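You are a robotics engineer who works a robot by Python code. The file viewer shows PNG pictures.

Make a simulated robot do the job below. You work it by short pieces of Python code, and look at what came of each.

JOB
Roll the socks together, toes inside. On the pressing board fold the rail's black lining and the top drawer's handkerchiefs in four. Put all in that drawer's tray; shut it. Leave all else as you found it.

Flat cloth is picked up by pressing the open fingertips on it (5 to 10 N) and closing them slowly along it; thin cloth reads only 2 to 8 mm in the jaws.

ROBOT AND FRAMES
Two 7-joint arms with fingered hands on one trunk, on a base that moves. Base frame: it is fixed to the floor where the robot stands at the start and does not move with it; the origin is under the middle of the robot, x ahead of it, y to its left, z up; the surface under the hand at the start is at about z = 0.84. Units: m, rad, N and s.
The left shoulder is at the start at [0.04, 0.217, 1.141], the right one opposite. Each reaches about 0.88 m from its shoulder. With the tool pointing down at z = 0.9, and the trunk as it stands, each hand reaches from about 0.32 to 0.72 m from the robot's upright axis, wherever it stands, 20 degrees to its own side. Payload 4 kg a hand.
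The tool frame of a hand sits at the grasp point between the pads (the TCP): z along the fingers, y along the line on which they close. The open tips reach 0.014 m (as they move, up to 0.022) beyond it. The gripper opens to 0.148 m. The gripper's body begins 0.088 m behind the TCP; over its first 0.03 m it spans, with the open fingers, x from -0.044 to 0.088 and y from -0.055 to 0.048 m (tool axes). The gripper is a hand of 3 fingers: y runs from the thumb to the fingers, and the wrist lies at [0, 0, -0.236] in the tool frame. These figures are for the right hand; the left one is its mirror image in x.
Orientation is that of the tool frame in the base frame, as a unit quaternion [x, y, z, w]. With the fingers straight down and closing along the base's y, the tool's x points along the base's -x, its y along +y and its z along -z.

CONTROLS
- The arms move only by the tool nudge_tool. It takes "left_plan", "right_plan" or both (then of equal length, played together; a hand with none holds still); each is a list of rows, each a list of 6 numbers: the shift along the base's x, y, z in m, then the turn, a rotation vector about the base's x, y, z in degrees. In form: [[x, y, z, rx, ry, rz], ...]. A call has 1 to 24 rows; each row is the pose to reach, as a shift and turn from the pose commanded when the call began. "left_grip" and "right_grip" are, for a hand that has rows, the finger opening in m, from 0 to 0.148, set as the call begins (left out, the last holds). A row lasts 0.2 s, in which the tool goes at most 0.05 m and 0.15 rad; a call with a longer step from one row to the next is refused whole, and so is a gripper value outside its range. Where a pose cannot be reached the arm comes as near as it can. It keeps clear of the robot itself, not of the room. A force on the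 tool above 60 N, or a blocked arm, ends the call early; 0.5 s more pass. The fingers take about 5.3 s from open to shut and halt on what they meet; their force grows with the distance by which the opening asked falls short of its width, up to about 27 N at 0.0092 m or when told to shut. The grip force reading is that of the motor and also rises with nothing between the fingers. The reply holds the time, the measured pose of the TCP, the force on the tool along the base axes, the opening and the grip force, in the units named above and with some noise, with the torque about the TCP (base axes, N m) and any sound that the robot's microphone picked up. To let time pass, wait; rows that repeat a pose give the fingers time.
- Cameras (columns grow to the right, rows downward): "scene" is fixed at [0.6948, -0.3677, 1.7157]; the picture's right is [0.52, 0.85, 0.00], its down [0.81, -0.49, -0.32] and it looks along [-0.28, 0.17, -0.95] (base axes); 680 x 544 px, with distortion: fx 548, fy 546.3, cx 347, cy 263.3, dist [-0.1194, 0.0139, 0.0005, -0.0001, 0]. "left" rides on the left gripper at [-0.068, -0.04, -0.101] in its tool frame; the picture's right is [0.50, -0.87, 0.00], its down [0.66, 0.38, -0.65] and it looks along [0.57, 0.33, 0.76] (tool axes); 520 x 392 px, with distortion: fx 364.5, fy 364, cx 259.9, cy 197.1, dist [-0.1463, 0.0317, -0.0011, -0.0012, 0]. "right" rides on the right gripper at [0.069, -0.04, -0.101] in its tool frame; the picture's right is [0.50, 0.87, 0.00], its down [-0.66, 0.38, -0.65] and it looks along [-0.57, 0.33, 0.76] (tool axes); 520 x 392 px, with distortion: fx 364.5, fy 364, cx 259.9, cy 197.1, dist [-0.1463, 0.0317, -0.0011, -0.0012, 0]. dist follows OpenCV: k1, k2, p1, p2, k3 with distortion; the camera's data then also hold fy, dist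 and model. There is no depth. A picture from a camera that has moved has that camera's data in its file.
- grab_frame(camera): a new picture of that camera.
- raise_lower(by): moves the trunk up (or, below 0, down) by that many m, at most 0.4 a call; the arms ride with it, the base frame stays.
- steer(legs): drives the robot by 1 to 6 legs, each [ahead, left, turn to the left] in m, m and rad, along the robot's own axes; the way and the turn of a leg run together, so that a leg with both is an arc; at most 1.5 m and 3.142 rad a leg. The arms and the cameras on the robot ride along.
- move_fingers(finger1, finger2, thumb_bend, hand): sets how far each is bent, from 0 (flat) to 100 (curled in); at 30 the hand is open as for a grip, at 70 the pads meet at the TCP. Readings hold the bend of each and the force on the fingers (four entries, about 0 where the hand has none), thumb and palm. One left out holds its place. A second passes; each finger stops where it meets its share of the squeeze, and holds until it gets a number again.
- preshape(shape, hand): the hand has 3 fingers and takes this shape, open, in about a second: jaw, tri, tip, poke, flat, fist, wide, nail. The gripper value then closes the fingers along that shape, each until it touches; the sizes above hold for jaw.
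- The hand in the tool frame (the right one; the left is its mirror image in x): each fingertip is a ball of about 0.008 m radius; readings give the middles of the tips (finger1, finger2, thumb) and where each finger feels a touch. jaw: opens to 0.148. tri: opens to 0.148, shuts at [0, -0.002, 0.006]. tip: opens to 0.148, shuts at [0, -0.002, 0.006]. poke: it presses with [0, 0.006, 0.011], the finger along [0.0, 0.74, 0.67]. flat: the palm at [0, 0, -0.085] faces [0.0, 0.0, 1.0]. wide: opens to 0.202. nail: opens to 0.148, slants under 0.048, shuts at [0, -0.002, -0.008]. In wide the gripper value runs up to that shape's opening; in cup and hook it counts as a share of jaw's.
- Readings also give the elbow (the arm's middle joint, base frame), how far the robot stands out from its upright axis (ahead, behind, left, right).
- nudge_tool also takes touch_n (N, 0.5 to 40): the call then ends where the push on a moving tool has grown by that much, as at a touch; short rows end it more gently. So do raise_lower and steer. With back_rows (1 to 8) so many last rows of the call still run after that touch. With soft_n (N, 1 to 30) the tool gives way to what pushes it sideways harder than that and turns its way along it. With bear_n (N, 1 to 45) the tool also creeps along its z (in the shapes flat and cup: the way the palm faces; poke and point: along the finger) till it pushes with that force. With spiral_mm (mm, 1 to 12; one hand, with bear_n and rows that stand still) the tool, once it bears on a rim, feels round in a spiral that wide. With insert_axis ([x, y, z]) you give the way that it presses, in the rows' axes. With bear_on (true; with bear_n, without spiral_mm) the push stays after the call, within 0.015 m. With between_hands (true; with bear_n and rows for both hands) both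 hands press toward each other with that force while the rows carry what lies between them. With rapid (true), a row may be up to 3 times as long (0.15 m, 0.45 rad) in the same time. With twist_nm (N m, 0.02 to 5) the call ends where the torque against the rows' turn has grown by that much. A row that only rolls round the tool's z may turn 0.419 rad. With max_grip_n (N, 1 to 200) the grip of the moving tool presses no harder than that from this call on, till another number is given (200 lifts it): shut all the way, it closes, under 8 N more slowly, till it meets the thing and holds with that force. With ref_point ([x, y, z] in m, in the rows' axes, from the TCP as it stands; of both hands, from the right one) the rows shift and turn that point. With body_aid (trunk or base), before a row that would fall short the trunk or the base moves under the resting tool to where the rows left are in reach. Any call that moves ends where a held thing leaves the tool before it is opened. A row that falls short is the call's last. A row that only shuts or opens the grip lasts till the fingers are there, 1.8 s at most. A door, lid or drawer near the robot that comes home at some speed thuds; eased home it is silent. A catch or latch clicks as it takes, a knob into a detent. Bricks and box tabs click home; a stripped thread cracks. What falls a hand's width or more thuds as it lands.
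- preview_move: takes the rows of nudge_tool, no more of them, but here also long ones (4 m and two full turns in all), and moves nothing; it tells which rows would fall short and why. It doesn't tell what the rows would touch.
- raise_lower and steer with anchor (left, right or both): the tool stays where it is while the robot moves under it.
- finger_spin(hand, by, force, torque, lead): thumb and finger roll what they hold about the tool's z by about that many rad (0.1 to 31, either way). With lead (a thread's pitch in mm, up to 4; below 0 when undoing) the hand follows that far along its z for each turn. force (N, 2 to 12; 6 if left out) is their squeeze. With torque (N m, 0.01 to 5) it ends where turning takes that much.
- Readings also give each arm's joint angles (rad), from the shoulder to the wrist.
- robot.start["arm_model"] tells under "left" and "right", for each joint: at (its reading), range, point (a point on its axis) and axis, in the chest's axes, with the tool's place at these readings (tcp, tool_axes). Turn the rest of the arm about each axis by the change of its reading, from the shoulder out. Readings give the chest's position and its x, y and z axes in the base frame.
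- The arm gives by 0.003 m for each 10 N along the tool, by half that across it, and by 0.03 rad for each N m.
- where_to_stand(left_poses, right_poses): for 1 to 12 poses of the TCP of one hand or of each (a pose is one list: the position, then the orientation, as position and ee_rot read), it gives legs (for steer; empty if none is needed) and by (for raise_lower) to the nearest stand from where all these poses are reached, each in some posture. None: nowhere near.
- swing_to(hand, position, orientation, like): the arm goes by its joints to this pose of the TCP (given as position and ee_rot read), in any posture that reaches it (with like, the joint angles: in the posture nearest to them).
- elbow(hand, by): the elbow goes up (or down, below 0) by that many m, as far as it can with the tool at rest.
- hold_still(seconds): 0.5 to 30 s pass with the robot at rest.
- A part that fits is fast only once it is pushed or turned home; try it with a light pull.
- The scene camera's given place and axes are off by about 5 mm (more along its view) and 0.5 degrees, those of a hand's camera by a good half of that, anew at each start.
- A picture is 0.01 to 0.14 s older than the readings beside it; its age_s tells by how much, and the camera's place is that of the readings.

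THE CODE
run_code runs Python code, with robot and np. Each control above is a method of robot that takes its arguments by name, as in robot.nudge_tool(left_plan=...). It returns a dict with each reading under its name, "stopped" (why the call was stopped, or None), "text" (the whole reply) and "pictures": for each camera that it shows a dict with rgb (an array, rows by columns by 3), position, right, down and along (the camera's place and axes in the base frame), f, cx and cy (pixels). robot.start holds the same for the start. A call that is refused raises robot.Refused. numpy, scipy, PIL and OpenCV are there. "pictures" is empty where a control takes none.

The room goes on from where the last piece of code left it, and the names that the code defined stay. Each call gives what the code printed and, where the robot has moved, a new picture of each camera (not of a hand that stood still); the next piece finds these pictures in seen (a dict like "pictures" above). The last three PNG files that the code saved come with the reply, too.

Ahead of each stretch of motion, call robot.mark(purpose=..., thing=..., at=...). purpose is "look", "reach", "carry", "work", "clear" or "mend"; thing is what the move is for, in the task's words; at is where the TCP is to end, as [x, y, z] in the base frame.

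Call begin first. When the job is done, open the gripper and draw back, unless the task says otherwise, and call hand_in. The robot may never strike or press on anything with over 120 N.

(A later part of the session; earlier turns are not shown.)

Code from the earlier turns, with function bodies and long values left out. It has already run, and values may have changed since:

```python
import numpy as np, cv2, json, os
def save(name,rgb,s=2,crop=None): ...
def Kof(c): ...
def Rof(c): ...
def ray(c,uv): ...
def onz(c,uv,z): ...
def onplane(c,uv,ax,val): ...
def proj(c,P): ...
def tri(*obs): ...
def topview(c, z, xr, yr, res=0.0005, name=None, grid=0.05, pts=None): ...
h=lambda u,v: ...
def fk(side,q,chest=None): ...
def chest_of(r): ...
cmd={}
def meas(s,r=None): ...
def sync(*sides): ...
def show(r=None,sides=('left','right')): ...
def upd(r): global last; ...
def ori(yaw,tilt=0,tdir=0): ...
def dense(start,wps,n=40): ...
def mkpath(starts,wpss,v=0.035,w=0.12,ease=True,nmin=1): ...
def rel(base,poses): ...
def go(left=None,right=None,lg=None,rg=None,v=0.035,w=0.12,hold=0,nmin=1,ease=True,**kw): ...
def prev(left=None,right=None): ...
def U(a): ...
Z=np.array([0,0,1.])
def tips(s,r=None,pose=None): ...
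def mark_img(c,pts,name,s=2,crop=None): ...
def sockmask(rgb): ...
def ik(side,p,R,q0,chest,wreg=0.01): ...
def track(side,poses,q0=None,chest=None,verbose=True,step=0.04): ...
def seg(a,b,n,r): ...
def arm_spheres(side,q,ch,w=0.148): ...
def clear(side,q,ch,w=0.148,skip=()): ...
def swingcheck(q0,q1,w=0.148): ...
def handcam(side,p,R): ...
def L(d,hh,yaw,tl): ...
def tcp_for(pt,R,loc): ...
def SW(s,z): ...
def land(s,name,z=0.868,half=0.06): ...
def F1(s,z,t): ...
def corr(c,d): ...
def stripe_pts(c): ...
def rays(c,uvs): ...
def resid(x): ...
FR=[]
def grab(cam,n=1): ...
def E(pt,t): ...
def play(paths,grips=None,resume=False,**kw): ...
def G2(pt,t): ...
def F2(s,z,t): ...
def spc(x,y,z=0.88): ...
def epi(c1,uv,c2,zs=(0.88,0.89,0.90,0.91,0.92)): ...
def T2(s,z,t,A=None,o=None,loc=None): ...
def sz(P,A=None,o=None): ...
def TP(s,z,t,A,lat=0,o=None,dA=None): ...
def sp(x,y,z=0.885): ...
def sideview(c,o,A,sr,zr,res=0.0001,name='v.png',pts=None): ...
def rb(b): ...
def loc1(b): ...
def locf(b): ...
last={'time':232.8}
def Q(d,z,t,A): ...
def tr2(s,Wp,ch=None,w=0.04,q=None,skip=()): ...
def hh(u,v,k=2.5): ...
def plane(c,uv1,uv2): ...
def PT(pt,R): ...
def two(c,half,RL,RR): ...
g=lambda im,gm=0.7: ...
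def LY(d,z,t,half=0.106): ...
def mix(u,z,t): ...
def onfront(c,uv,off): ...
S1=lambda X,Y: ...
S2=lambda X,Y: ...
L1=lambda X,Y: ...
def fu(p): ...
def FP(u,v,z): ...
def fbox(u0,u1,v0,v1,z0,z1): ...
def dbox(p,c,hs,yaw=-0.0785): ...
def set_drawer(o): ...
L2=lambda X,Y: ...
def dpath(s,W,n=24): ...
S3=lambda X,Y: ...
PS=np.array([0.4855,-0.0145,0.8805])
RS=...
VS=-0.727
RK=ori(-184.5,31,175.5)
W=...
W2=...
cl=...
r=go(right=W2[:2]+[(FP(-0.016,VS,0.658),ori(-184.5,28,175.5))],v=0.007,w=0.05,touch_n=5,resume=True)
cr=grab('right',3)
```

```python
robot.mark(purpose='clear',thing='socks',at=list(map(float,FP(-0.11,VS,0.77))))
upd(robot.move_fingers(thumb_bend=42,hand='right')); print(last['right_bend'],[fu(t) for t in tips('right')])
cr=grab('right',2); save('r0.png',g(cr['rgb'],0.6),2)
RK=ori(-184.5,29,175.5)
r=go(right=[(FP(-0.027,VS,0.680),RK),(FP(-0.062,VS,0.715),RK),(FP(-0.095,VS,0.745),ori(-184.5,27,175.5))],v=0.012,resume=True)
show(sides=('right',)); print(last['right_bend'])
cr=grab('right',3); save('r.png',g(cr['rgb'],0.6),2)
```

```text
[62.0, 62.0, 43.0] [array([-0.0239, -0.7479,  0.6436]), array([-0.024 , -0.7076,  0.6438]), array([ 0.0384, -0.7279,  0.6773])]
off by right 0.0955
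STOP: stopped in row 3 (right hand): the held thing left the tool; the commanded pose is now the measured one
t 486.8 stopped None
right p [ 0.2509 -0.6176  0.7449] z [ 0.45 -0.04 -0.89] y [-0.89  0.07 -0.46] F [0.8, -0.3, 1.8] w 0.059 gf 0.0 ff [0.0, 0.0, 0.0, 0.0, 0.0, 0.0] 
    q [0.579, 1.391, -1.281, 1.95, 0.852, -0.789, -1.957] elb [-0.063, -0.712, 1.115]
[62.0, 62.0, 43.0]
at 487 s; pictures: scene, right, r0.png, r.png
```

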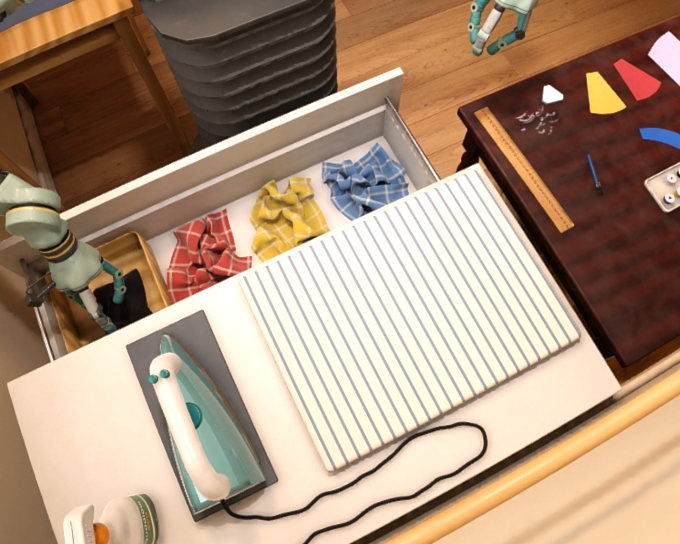

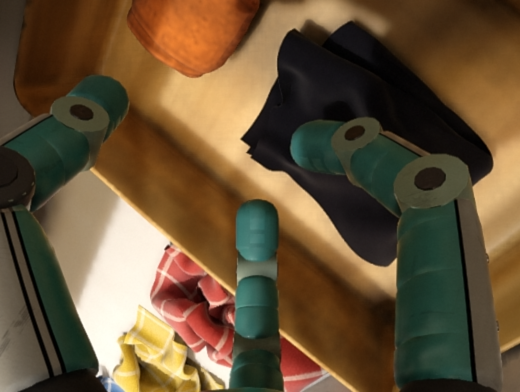

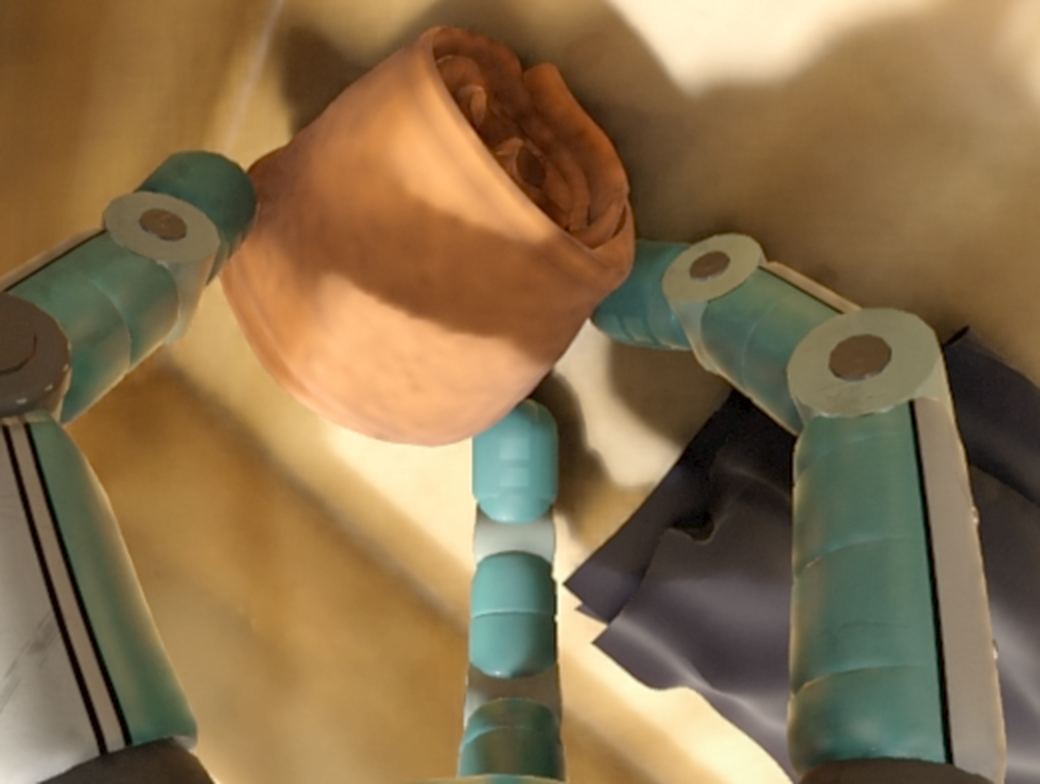

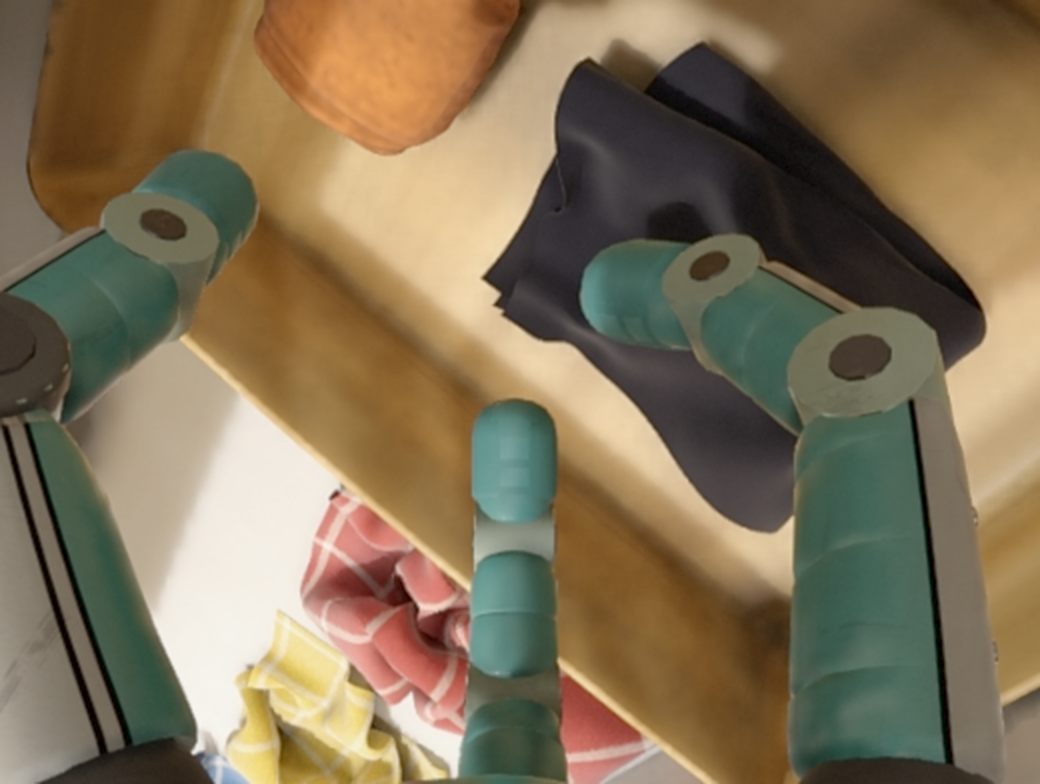

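```python
fr=[(t,c) for n,t,c in FR if n=='right' and t>400]
ts=[]; 
for t,c in fr:
    if not ts or t!=ts[-1][0]: ts.append((t,c))
print([t for t,c in ts])
byt=dict(ts)
ca=byt[[t for t in byt if abs(t-454.1)<0.3][0]]
print('lining top fold corner',tri((cr,hh(585,58,2)),(ca,hh(313,205,2))),'bottom',tri((cr,hh(703,42,2)),(ca,hh(288,103,2))))
ims=[]
for t0 in (418.7,424.8,486.8):
    c=dict(byt[min(byt,key=lambda t:abs(t-t0))]); c['rgb']=g(c['rgb'],0.8)
    topview(c,0.631,(0.08,0.42),(-0.54,0.08),0.0005,f't{int(t0)}.png',grid=0.05)
```

```text
[406.1, 408.3, 412.6, 414.5, 418.7, 424.8, 428.4, 432.3, 434.4, 437.5, 442.4, 443.8, 450.1, 454.1, 459.6, 463.7, 467.0, 469.7, 478.0, 482.6, 483.4, 486.8]
lining top fold corner (array([ 0.293 , -0.6534,  0.6567]), [0.0016, 0.0016]) bottom (array([ 0.2696, -0.672 ,  0.6431]), [0.0012, 0.0012])
at 487 s; pictures: t418.png, t424.png, t486.png
```

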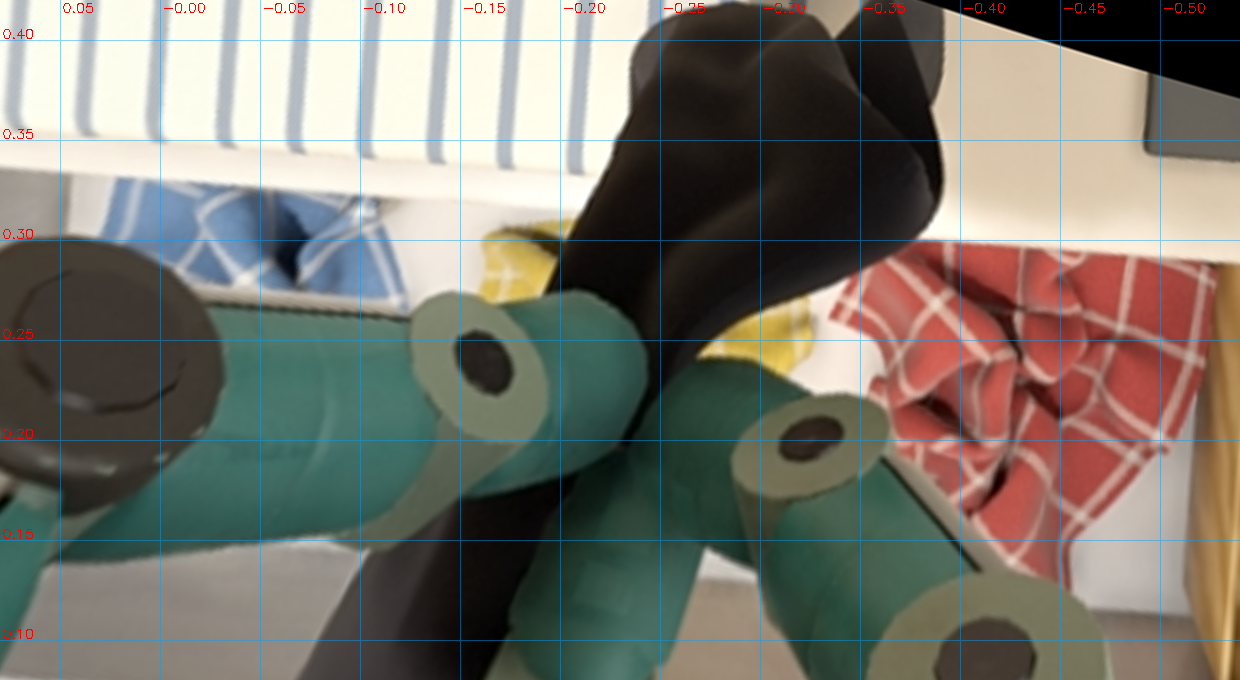

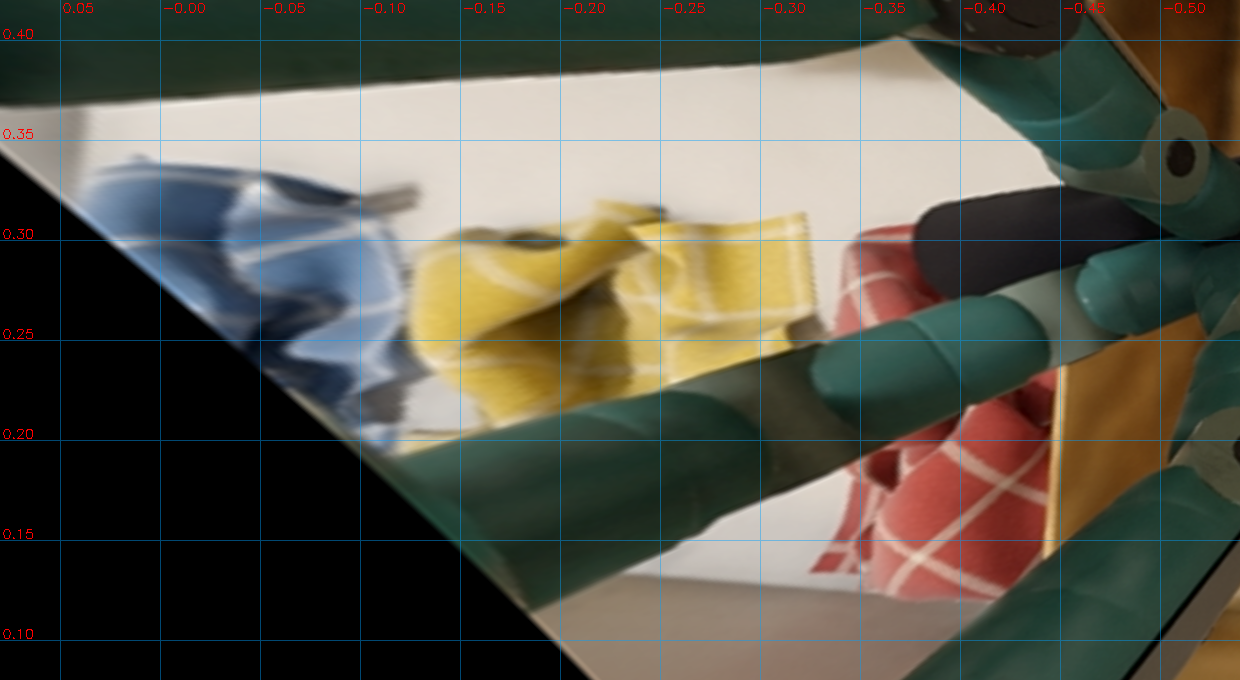

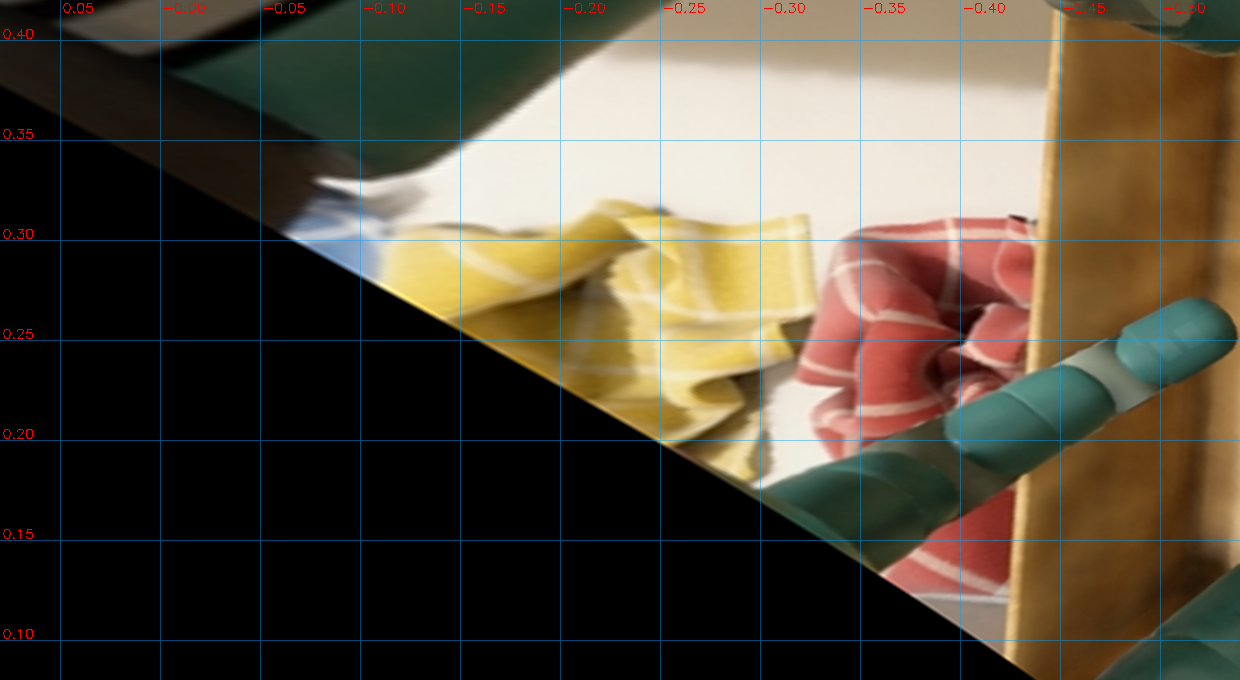

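```python
sync('right')
WR=[(FP(-0.11,-0.70,0.80),ori(-195,18,178)),(np.array([0.245,-0.46,0.80]),ori(-218,10,-160))]
WL=[(np.array([0.255,0.10,0.90]),ori(238,16,105)),(np.array([0.262,-0.03,0.81]),ori(240,10,110))]
tr2('right',WR,w=0.06); tr2('left',WL,w=0.03); r=prev(left=WL,right=WR)
if 'every row' in r['text']:
    robot.mark(purpose='reach',thing='yellow handkerchief',at=[0.245,-0.46,0.80])
    r=go(left=WL,right=WR,lg=0.03,rg=0.03,v=0.035)
    show()
    cr=grab('right',4); cl=grab('left',4)
    save('r.png',g(cr['rgb'],0.9),2.5); save('l.png',g(cl['rgb'],0.9),2.5)
```

```text
[ 0.24 -0.59  0.8 ] err 0.000 0.0 q [ 0.73  1.41 -1.23  2.07  1.29 -1.13 -1.84] elb [-0.06 -0.71  1.13] wr [ 0.16 -0.59  1.02]
       [('top', 0.061), ('trayL', 0.078), ('wall', 0.09)]
[ 0.24 -0.46  0.8 ] err 0.000 0.0 q [ 0.86  1.13 -1.27  2.17  1.49 -1.56 -1.05] elb [ 0.02 -0.68  1.08] wr [ 0.21 -0.47  1.03]
       [('top', 0.064), ('trayL', 0.083), ('panel', 0.088)]
[0.26 0.1  0.9 ] err 0.000 0.0 q [ 1.27  1.26 -1.46  2.34 -2.14  1.46  1.75] elb [0.1  0.41 1.15] wr [0.24 0.16 1.13]
       [('panel', 0.113), ('dleft', 0.129), ('top', 0.135)]
[ 0.26 -0.03  0.81] err 0.000 0.0 q [ 1.15  0.75 -1.6   2.22 -2.54  1.61  2.14] elb [0.22 0.28 1.07] wr [0.25 0.01 1.04]
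       [('dleft', 0.068), ('panel', 0.077), ('top', 0.094)]
every row is in reach
left fingertips at the last pose, as now bent (base frame): [[0.244, -0.031, 0.803], [0.272, -0.047, 0.806], [0.272, -0.015, 0.801]]
right fingertips at the last pose, as now bent (base frame): [[0.224, -0.468, 0.79], [0.248, -0.437, 0.796], [0.292, -0.497, 0.8]]
t 489.9 stopped None
left p [ 0.2621 -0.0307  0.8089] z [ 0.06 -0.16 -0.98] y [-0.5  -0.86  0.11] F [0.8, 0.7, 0.5] w 0.0299 gf 0.2 ff [0.0, 0.1, 0.0, 0.1, 0.0, 0.1] 
    q [1.147, 0.759, -1.597, 2.243, -2.56, 1.616, 2.154] elb [0.219, 0.286, 1.071]
right p [ 0.2446 -0.4601  0.8   ] z [ 0.16  0.06 -0.99] y [-0.78  0.62 -0.09] F [0.1, -1.0, 1.4] w 0.0313 gf 0.1 ff [0.1, 0.0, 0.0, 0.0, 0.1, 0.0] 
    q [0.845, 1.131, -1.246, 2.196, 1.499, -1.581, -1.035] elb [0.023, -0.683, 1.076]
at 490 s; pictures: scene, right, left, r.png, l.png
```

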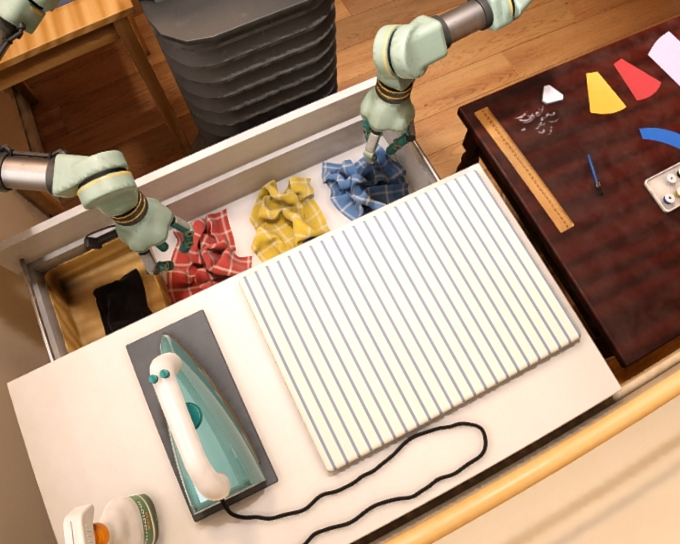

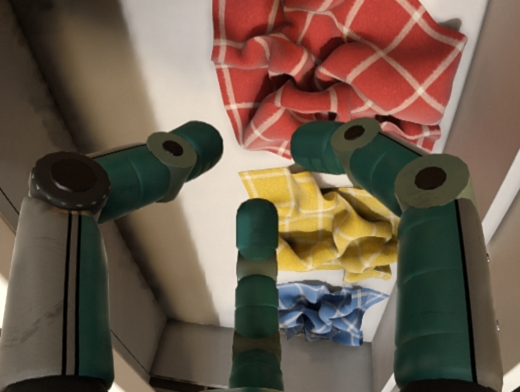

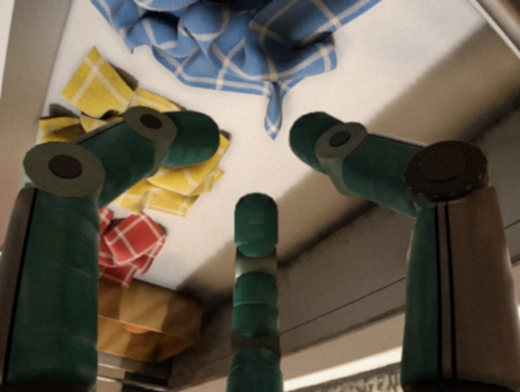

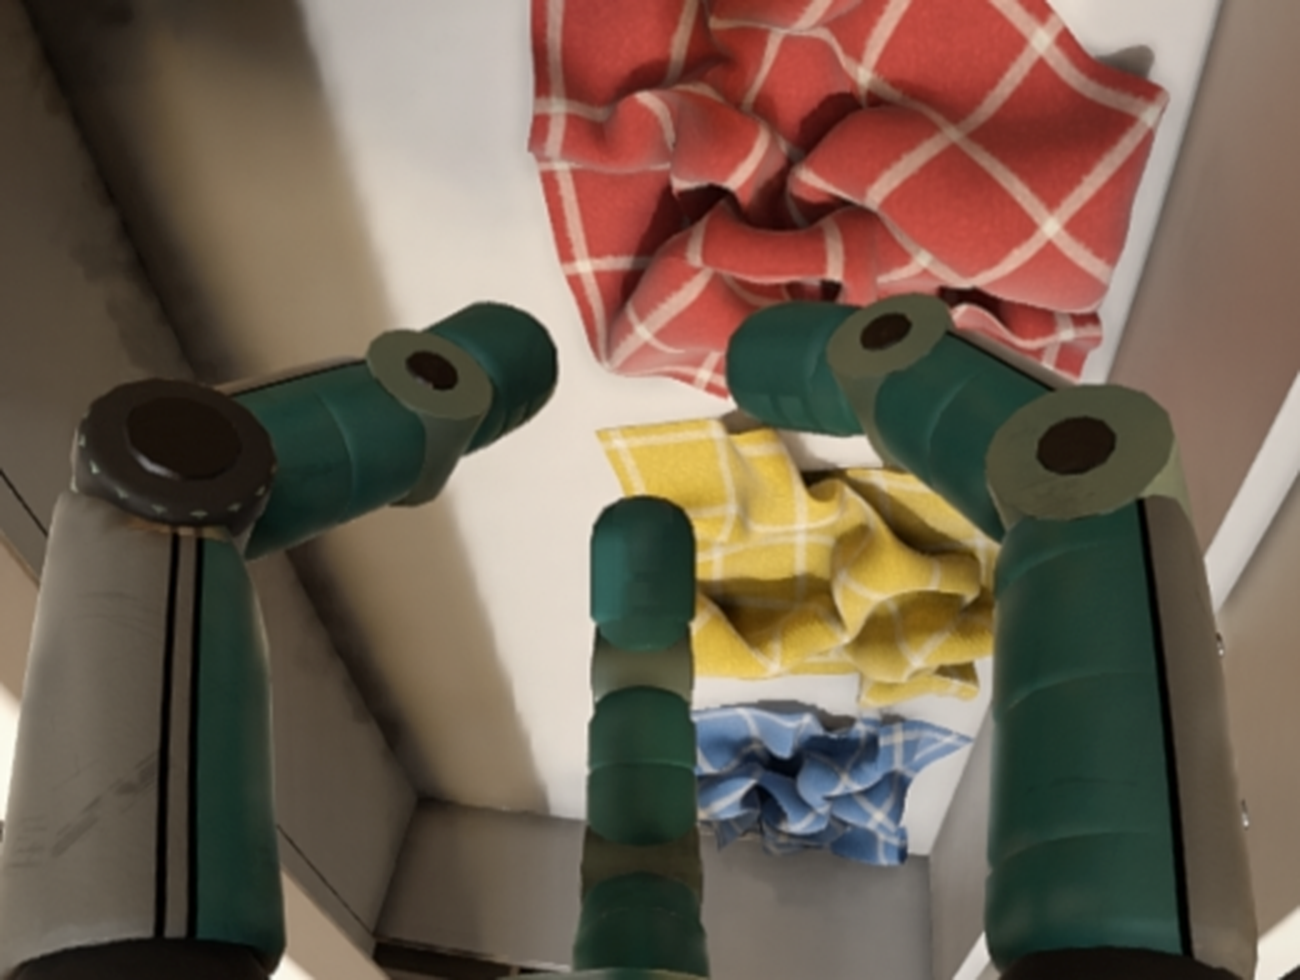

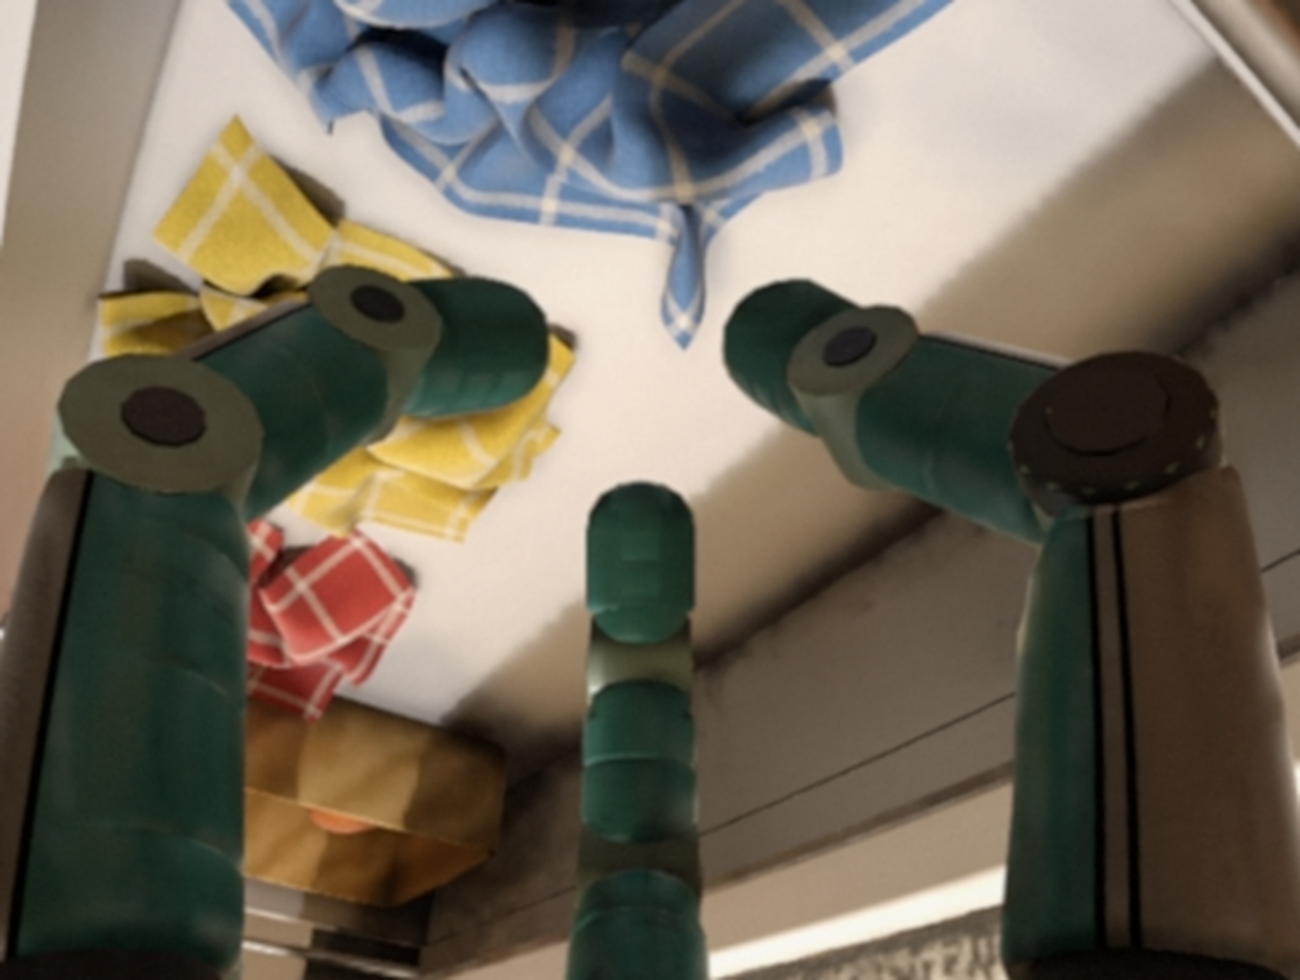

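```python
topview(cl,0.631,(0.10,0.40),(-0.36,0.08),0.00035,'tl.png',grid=0.05)
topview(cr,0.631,(0.08,0.38),(-0.54,-0.10),0.00035,'tr.png',grid=0.05)
fl=[(t,c) for n,t,c in FR if n=='left' and 391<t<480]
c_l0=fl[0][1]
print('blue tail',tri((cl,hh(685,350)),(c_l0,L2(672,487))))
topview(c_l0,0.631,(0.10,0.40),(-0.36,0.08),0.00035,'tl0.png',grid=0.05)
```

```text
blue tail (array([ 0.3186, -0.1125,  0.6742]), [0.003, 0.003])
at 490 s; pictures: tl.png, tr.png, tl0.png
```

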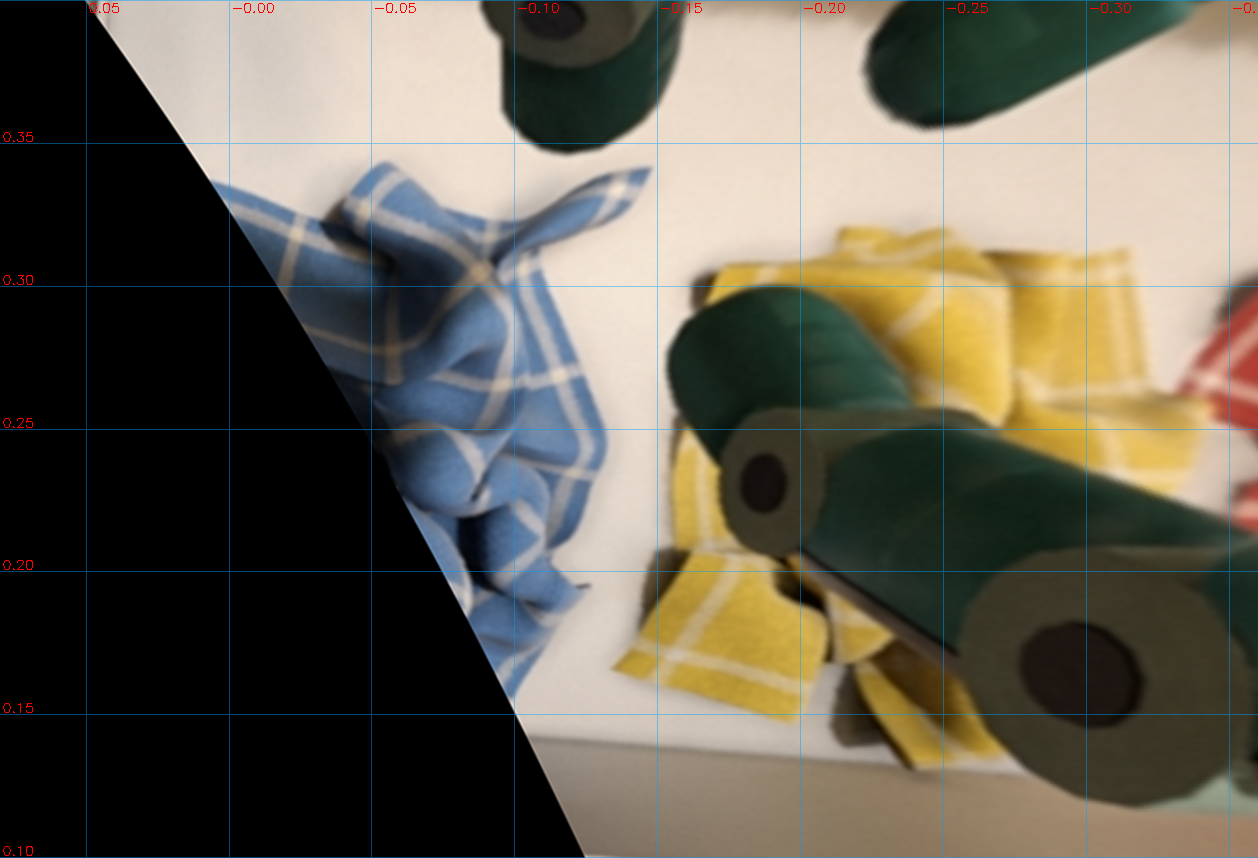

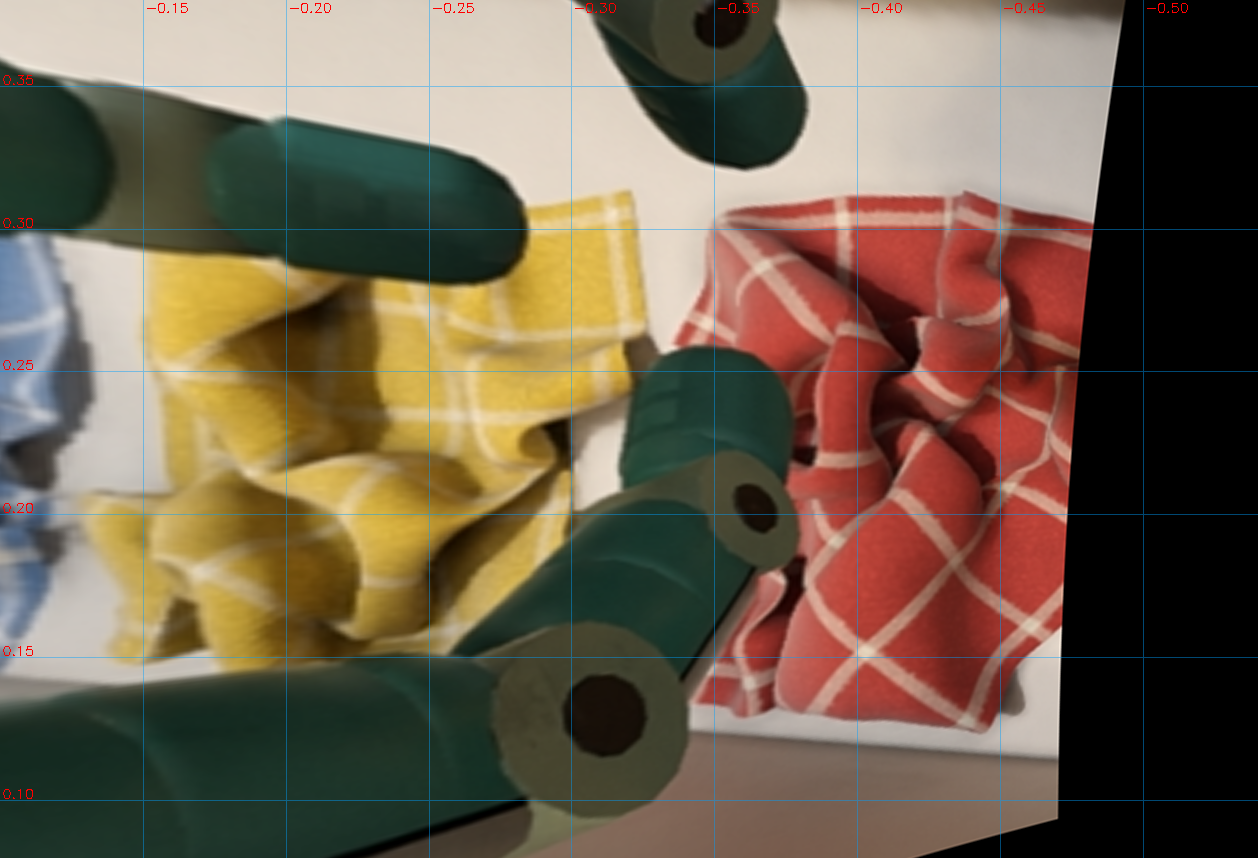

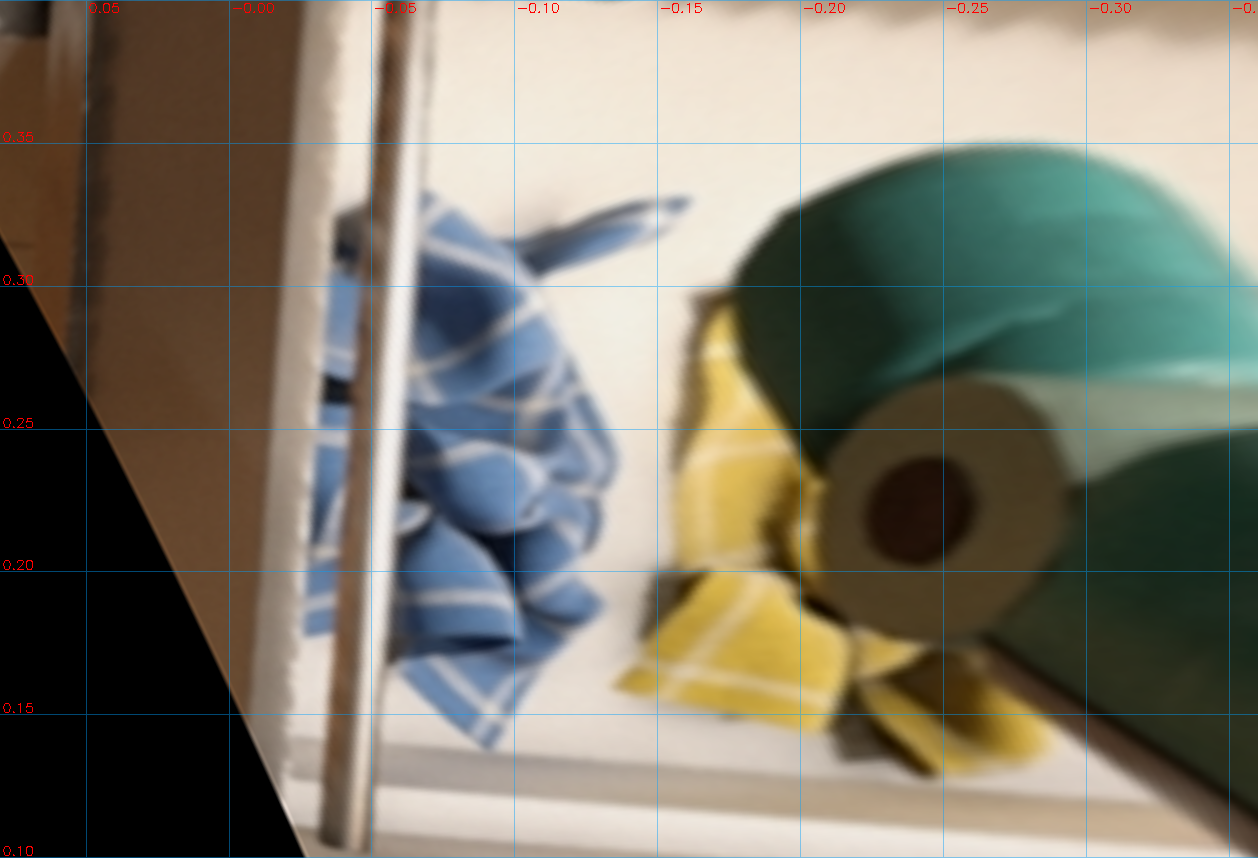

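```python
CR=onz(cr,hh(596,431),0.629); print(CR, onz(cl,hh(463,542),0.629), tri((cr,hh(596,431)),(cl,hh(463,542))))
RR=ori(-222,0,0); PR=np.array([*(CR+U(138)*0.030)[:2],0.641])
W=[(PR+[-0.015,-0.035,0.105],ori(-221,4,-150)),(PR+Z*0.03,RR)]
tr2('right',W+[(PR,RR)],w=0.026,skip=('dfloor',)); r=prev(right=W+[(PR,RR)])
if 'every row' in r['text']:
    robot.mark(purpose='reach',thing='yellow handkerchief',at=list(map(float,PR)))
    r=go(right=W,rg=0.026,v=0.028)
    show(sides=('right',))
    cr=land('right','t.png',z=0.629,half=0.06); save('r.png',g(cr['rgb'],0.9),2)
```

```text
[ 0.3138 -0.3186  0.629 ] [ 0.3142 -0.3162  0.629 ] (array([ 0.3144, -0.3176,  0.6279]), [0.0002, 0.0002])
[ 0.28 -0.33  0.75] err 0.000 0.0 q [ 0.9   0.7  -1.38  1.97  1.52 -1.78 -0.72] elb [ 0.13 -0.58  1.01] wr [ 0.26 -0.34  0.98]
       [('top', 0.05), ('board', 0.061), ('iron', 0.11)]
[ 0.29 -0.3   0.67] err 0.000 0.0 q [ 0.82  0.51 -1.4   1.67  1.43 -1.71 -0.82] elb [ 0.14 -0.53  0.97] wr [ 0.29 -0.3   0.91]
       [('top', 0.018), ('board', 0.02), ('panel', 0.081)]
[ 0.29 -0.3   0.64] err 0.000 0.0 q [ 0.78  0.49 -1.4   1.58  1.36 -1.63 -0.89] elb [ 0.13 -0.52  0.95] wr [ 0.29 -0.3   0.88]
       [('top', 0.002), ('board', 0.011), ('panel', 0.065)]
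every row is in reach
right fingertips at the last pose, as now bent (base frame): [[0.269, -0.306, 0.636], [0.295, -0.277, 0.635], [0.308, -0.314, 0.635]]
t 492.9 stopped None
right p [ 0.2906 -0.2981  0.6711] z [ 0.  0. -1.] y [-0.74  0.67  0.  ] F [0.1, -0.2, 0.3] w 0.0252 gf 0.0 ff [0.0, 0.0, 0.1, 0.1, 0.0, 0.0] 
    q [0.826, 0.522, -1.415, 1.696, 1.422, -1.705, -0.794] elb [0.141, -0.53, 0.968]
at 493 s; pictures: scene, right, t.png, r.png
```

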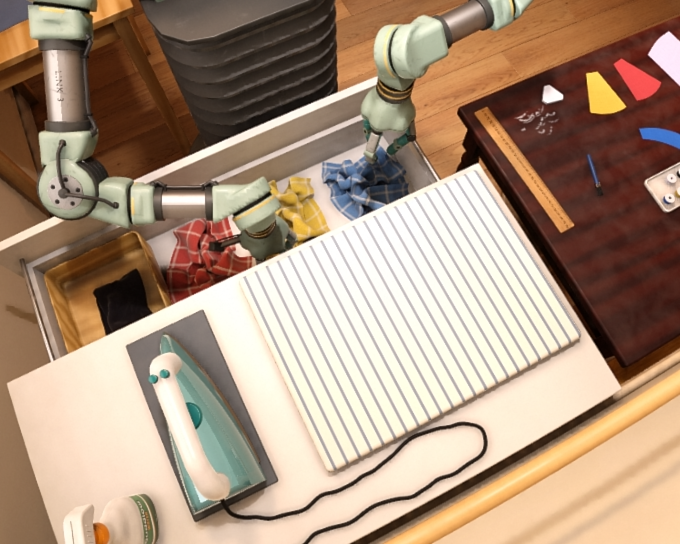

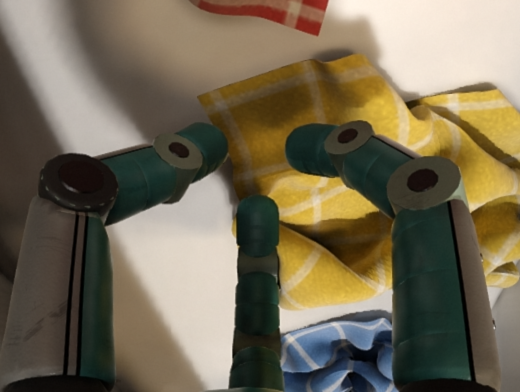

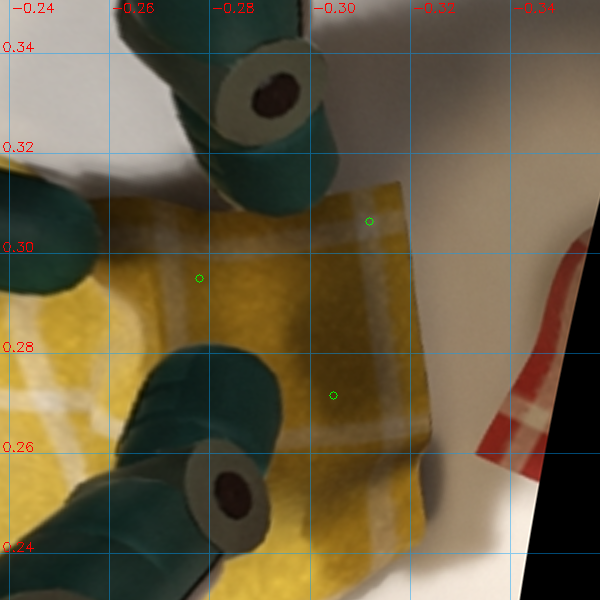

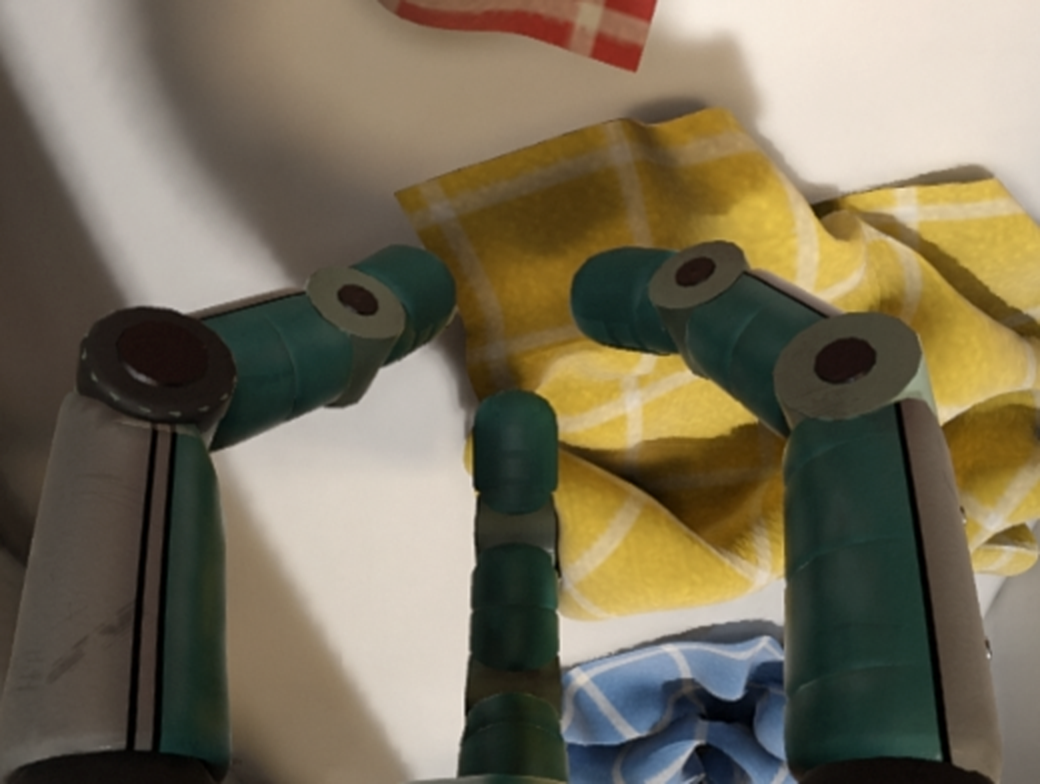

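```python
def presspinch(s,P,R,bear=7,gn=16,z0=0.007):
    r=go(**{s:[(np.array(P)+Z*z0,R)]},v=0.012,touch_n=5,resume=True)
    for i in range(3):
        r=go(**{s:[cmd[s]]},hold=3,bear_n=bear)
        if r[s+'_ft_force'][2]>bear-2.5: break
    print('pressed',r[s+'_position'],r[s+'_ft_force'],r[s+'_finger forces'],tips(s).round(4).tolist())
    r=go(**{s:[cmd[s]],s[0]+'g':0},hold=3,bear_n=bear,max_grip_n=gn)
    print('shut',r[s+'_position'],r[s+'_ft_force'],r[s+'_width'],r[s+'_grasp_force'],r[s+'_finger forces'])
    return r
RR=ori(-222,1.5,175); PR=np.array([0.2925,-0.300,0.641])
presspinch('right',PR,RR)
c0=grab('right',2); save('r0.png',g(c0['rgb'],0.9),2)
robot.mark(purpose='carry',thing='yellow handkerchief',at=[0.285,-0.345,0.70])
r=go(right=[(PR+[-0.001,-0.008,0.025],ori(-222,4,-120)),(np.array([0.287,-0.338,0.695]),ori(-228,16,-105))],v=0.012,w=0.07,resume=True)
show(sides=('right',))
cr=grab('right',3); save('r.png',g(cr['rgb'],0.9),2)
cl=grab('left',3); save('l.png',g(cl['rgb'],0.9),2.5)
```

```text
pressed [0.2916, -0.3, 0.6436] [-0.8, -1.2, 6.8] [0.1, 0.0, 0.0, 0.1, 0.1, 0.0] [[0.2726, -0.306, 0.6378], [0.2961, -0.2798, 0.638], [0.3069, -0.3142, 0.6397]]
shut [0.2927, -0.2995, 0.6439] [0.1, 0.1, 7.2] 0.0 16.4 [0.0, 0.0, 0.0, 0.1, 0.0, 0.1]
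t 501.6 stopped None
right p [ 0.2865 -0.339   0.6924] z [ 0.07  0.26 -0.96] y [-0.67  0.73  0.15] F [-0.3, -0.7, 0.6] w 0.0 gf 2.5 ff [0.0, 0.1, 0.0, 0.0, 0.0, 0.1] 
    q [0.724, 0.766, -1.262, 1.81, 1.419, -1.367, -1.023] elb [0.082, -0.602, 0.983]
at 502 s; pictures: scene, right, r0.png, r.png, l.png
```

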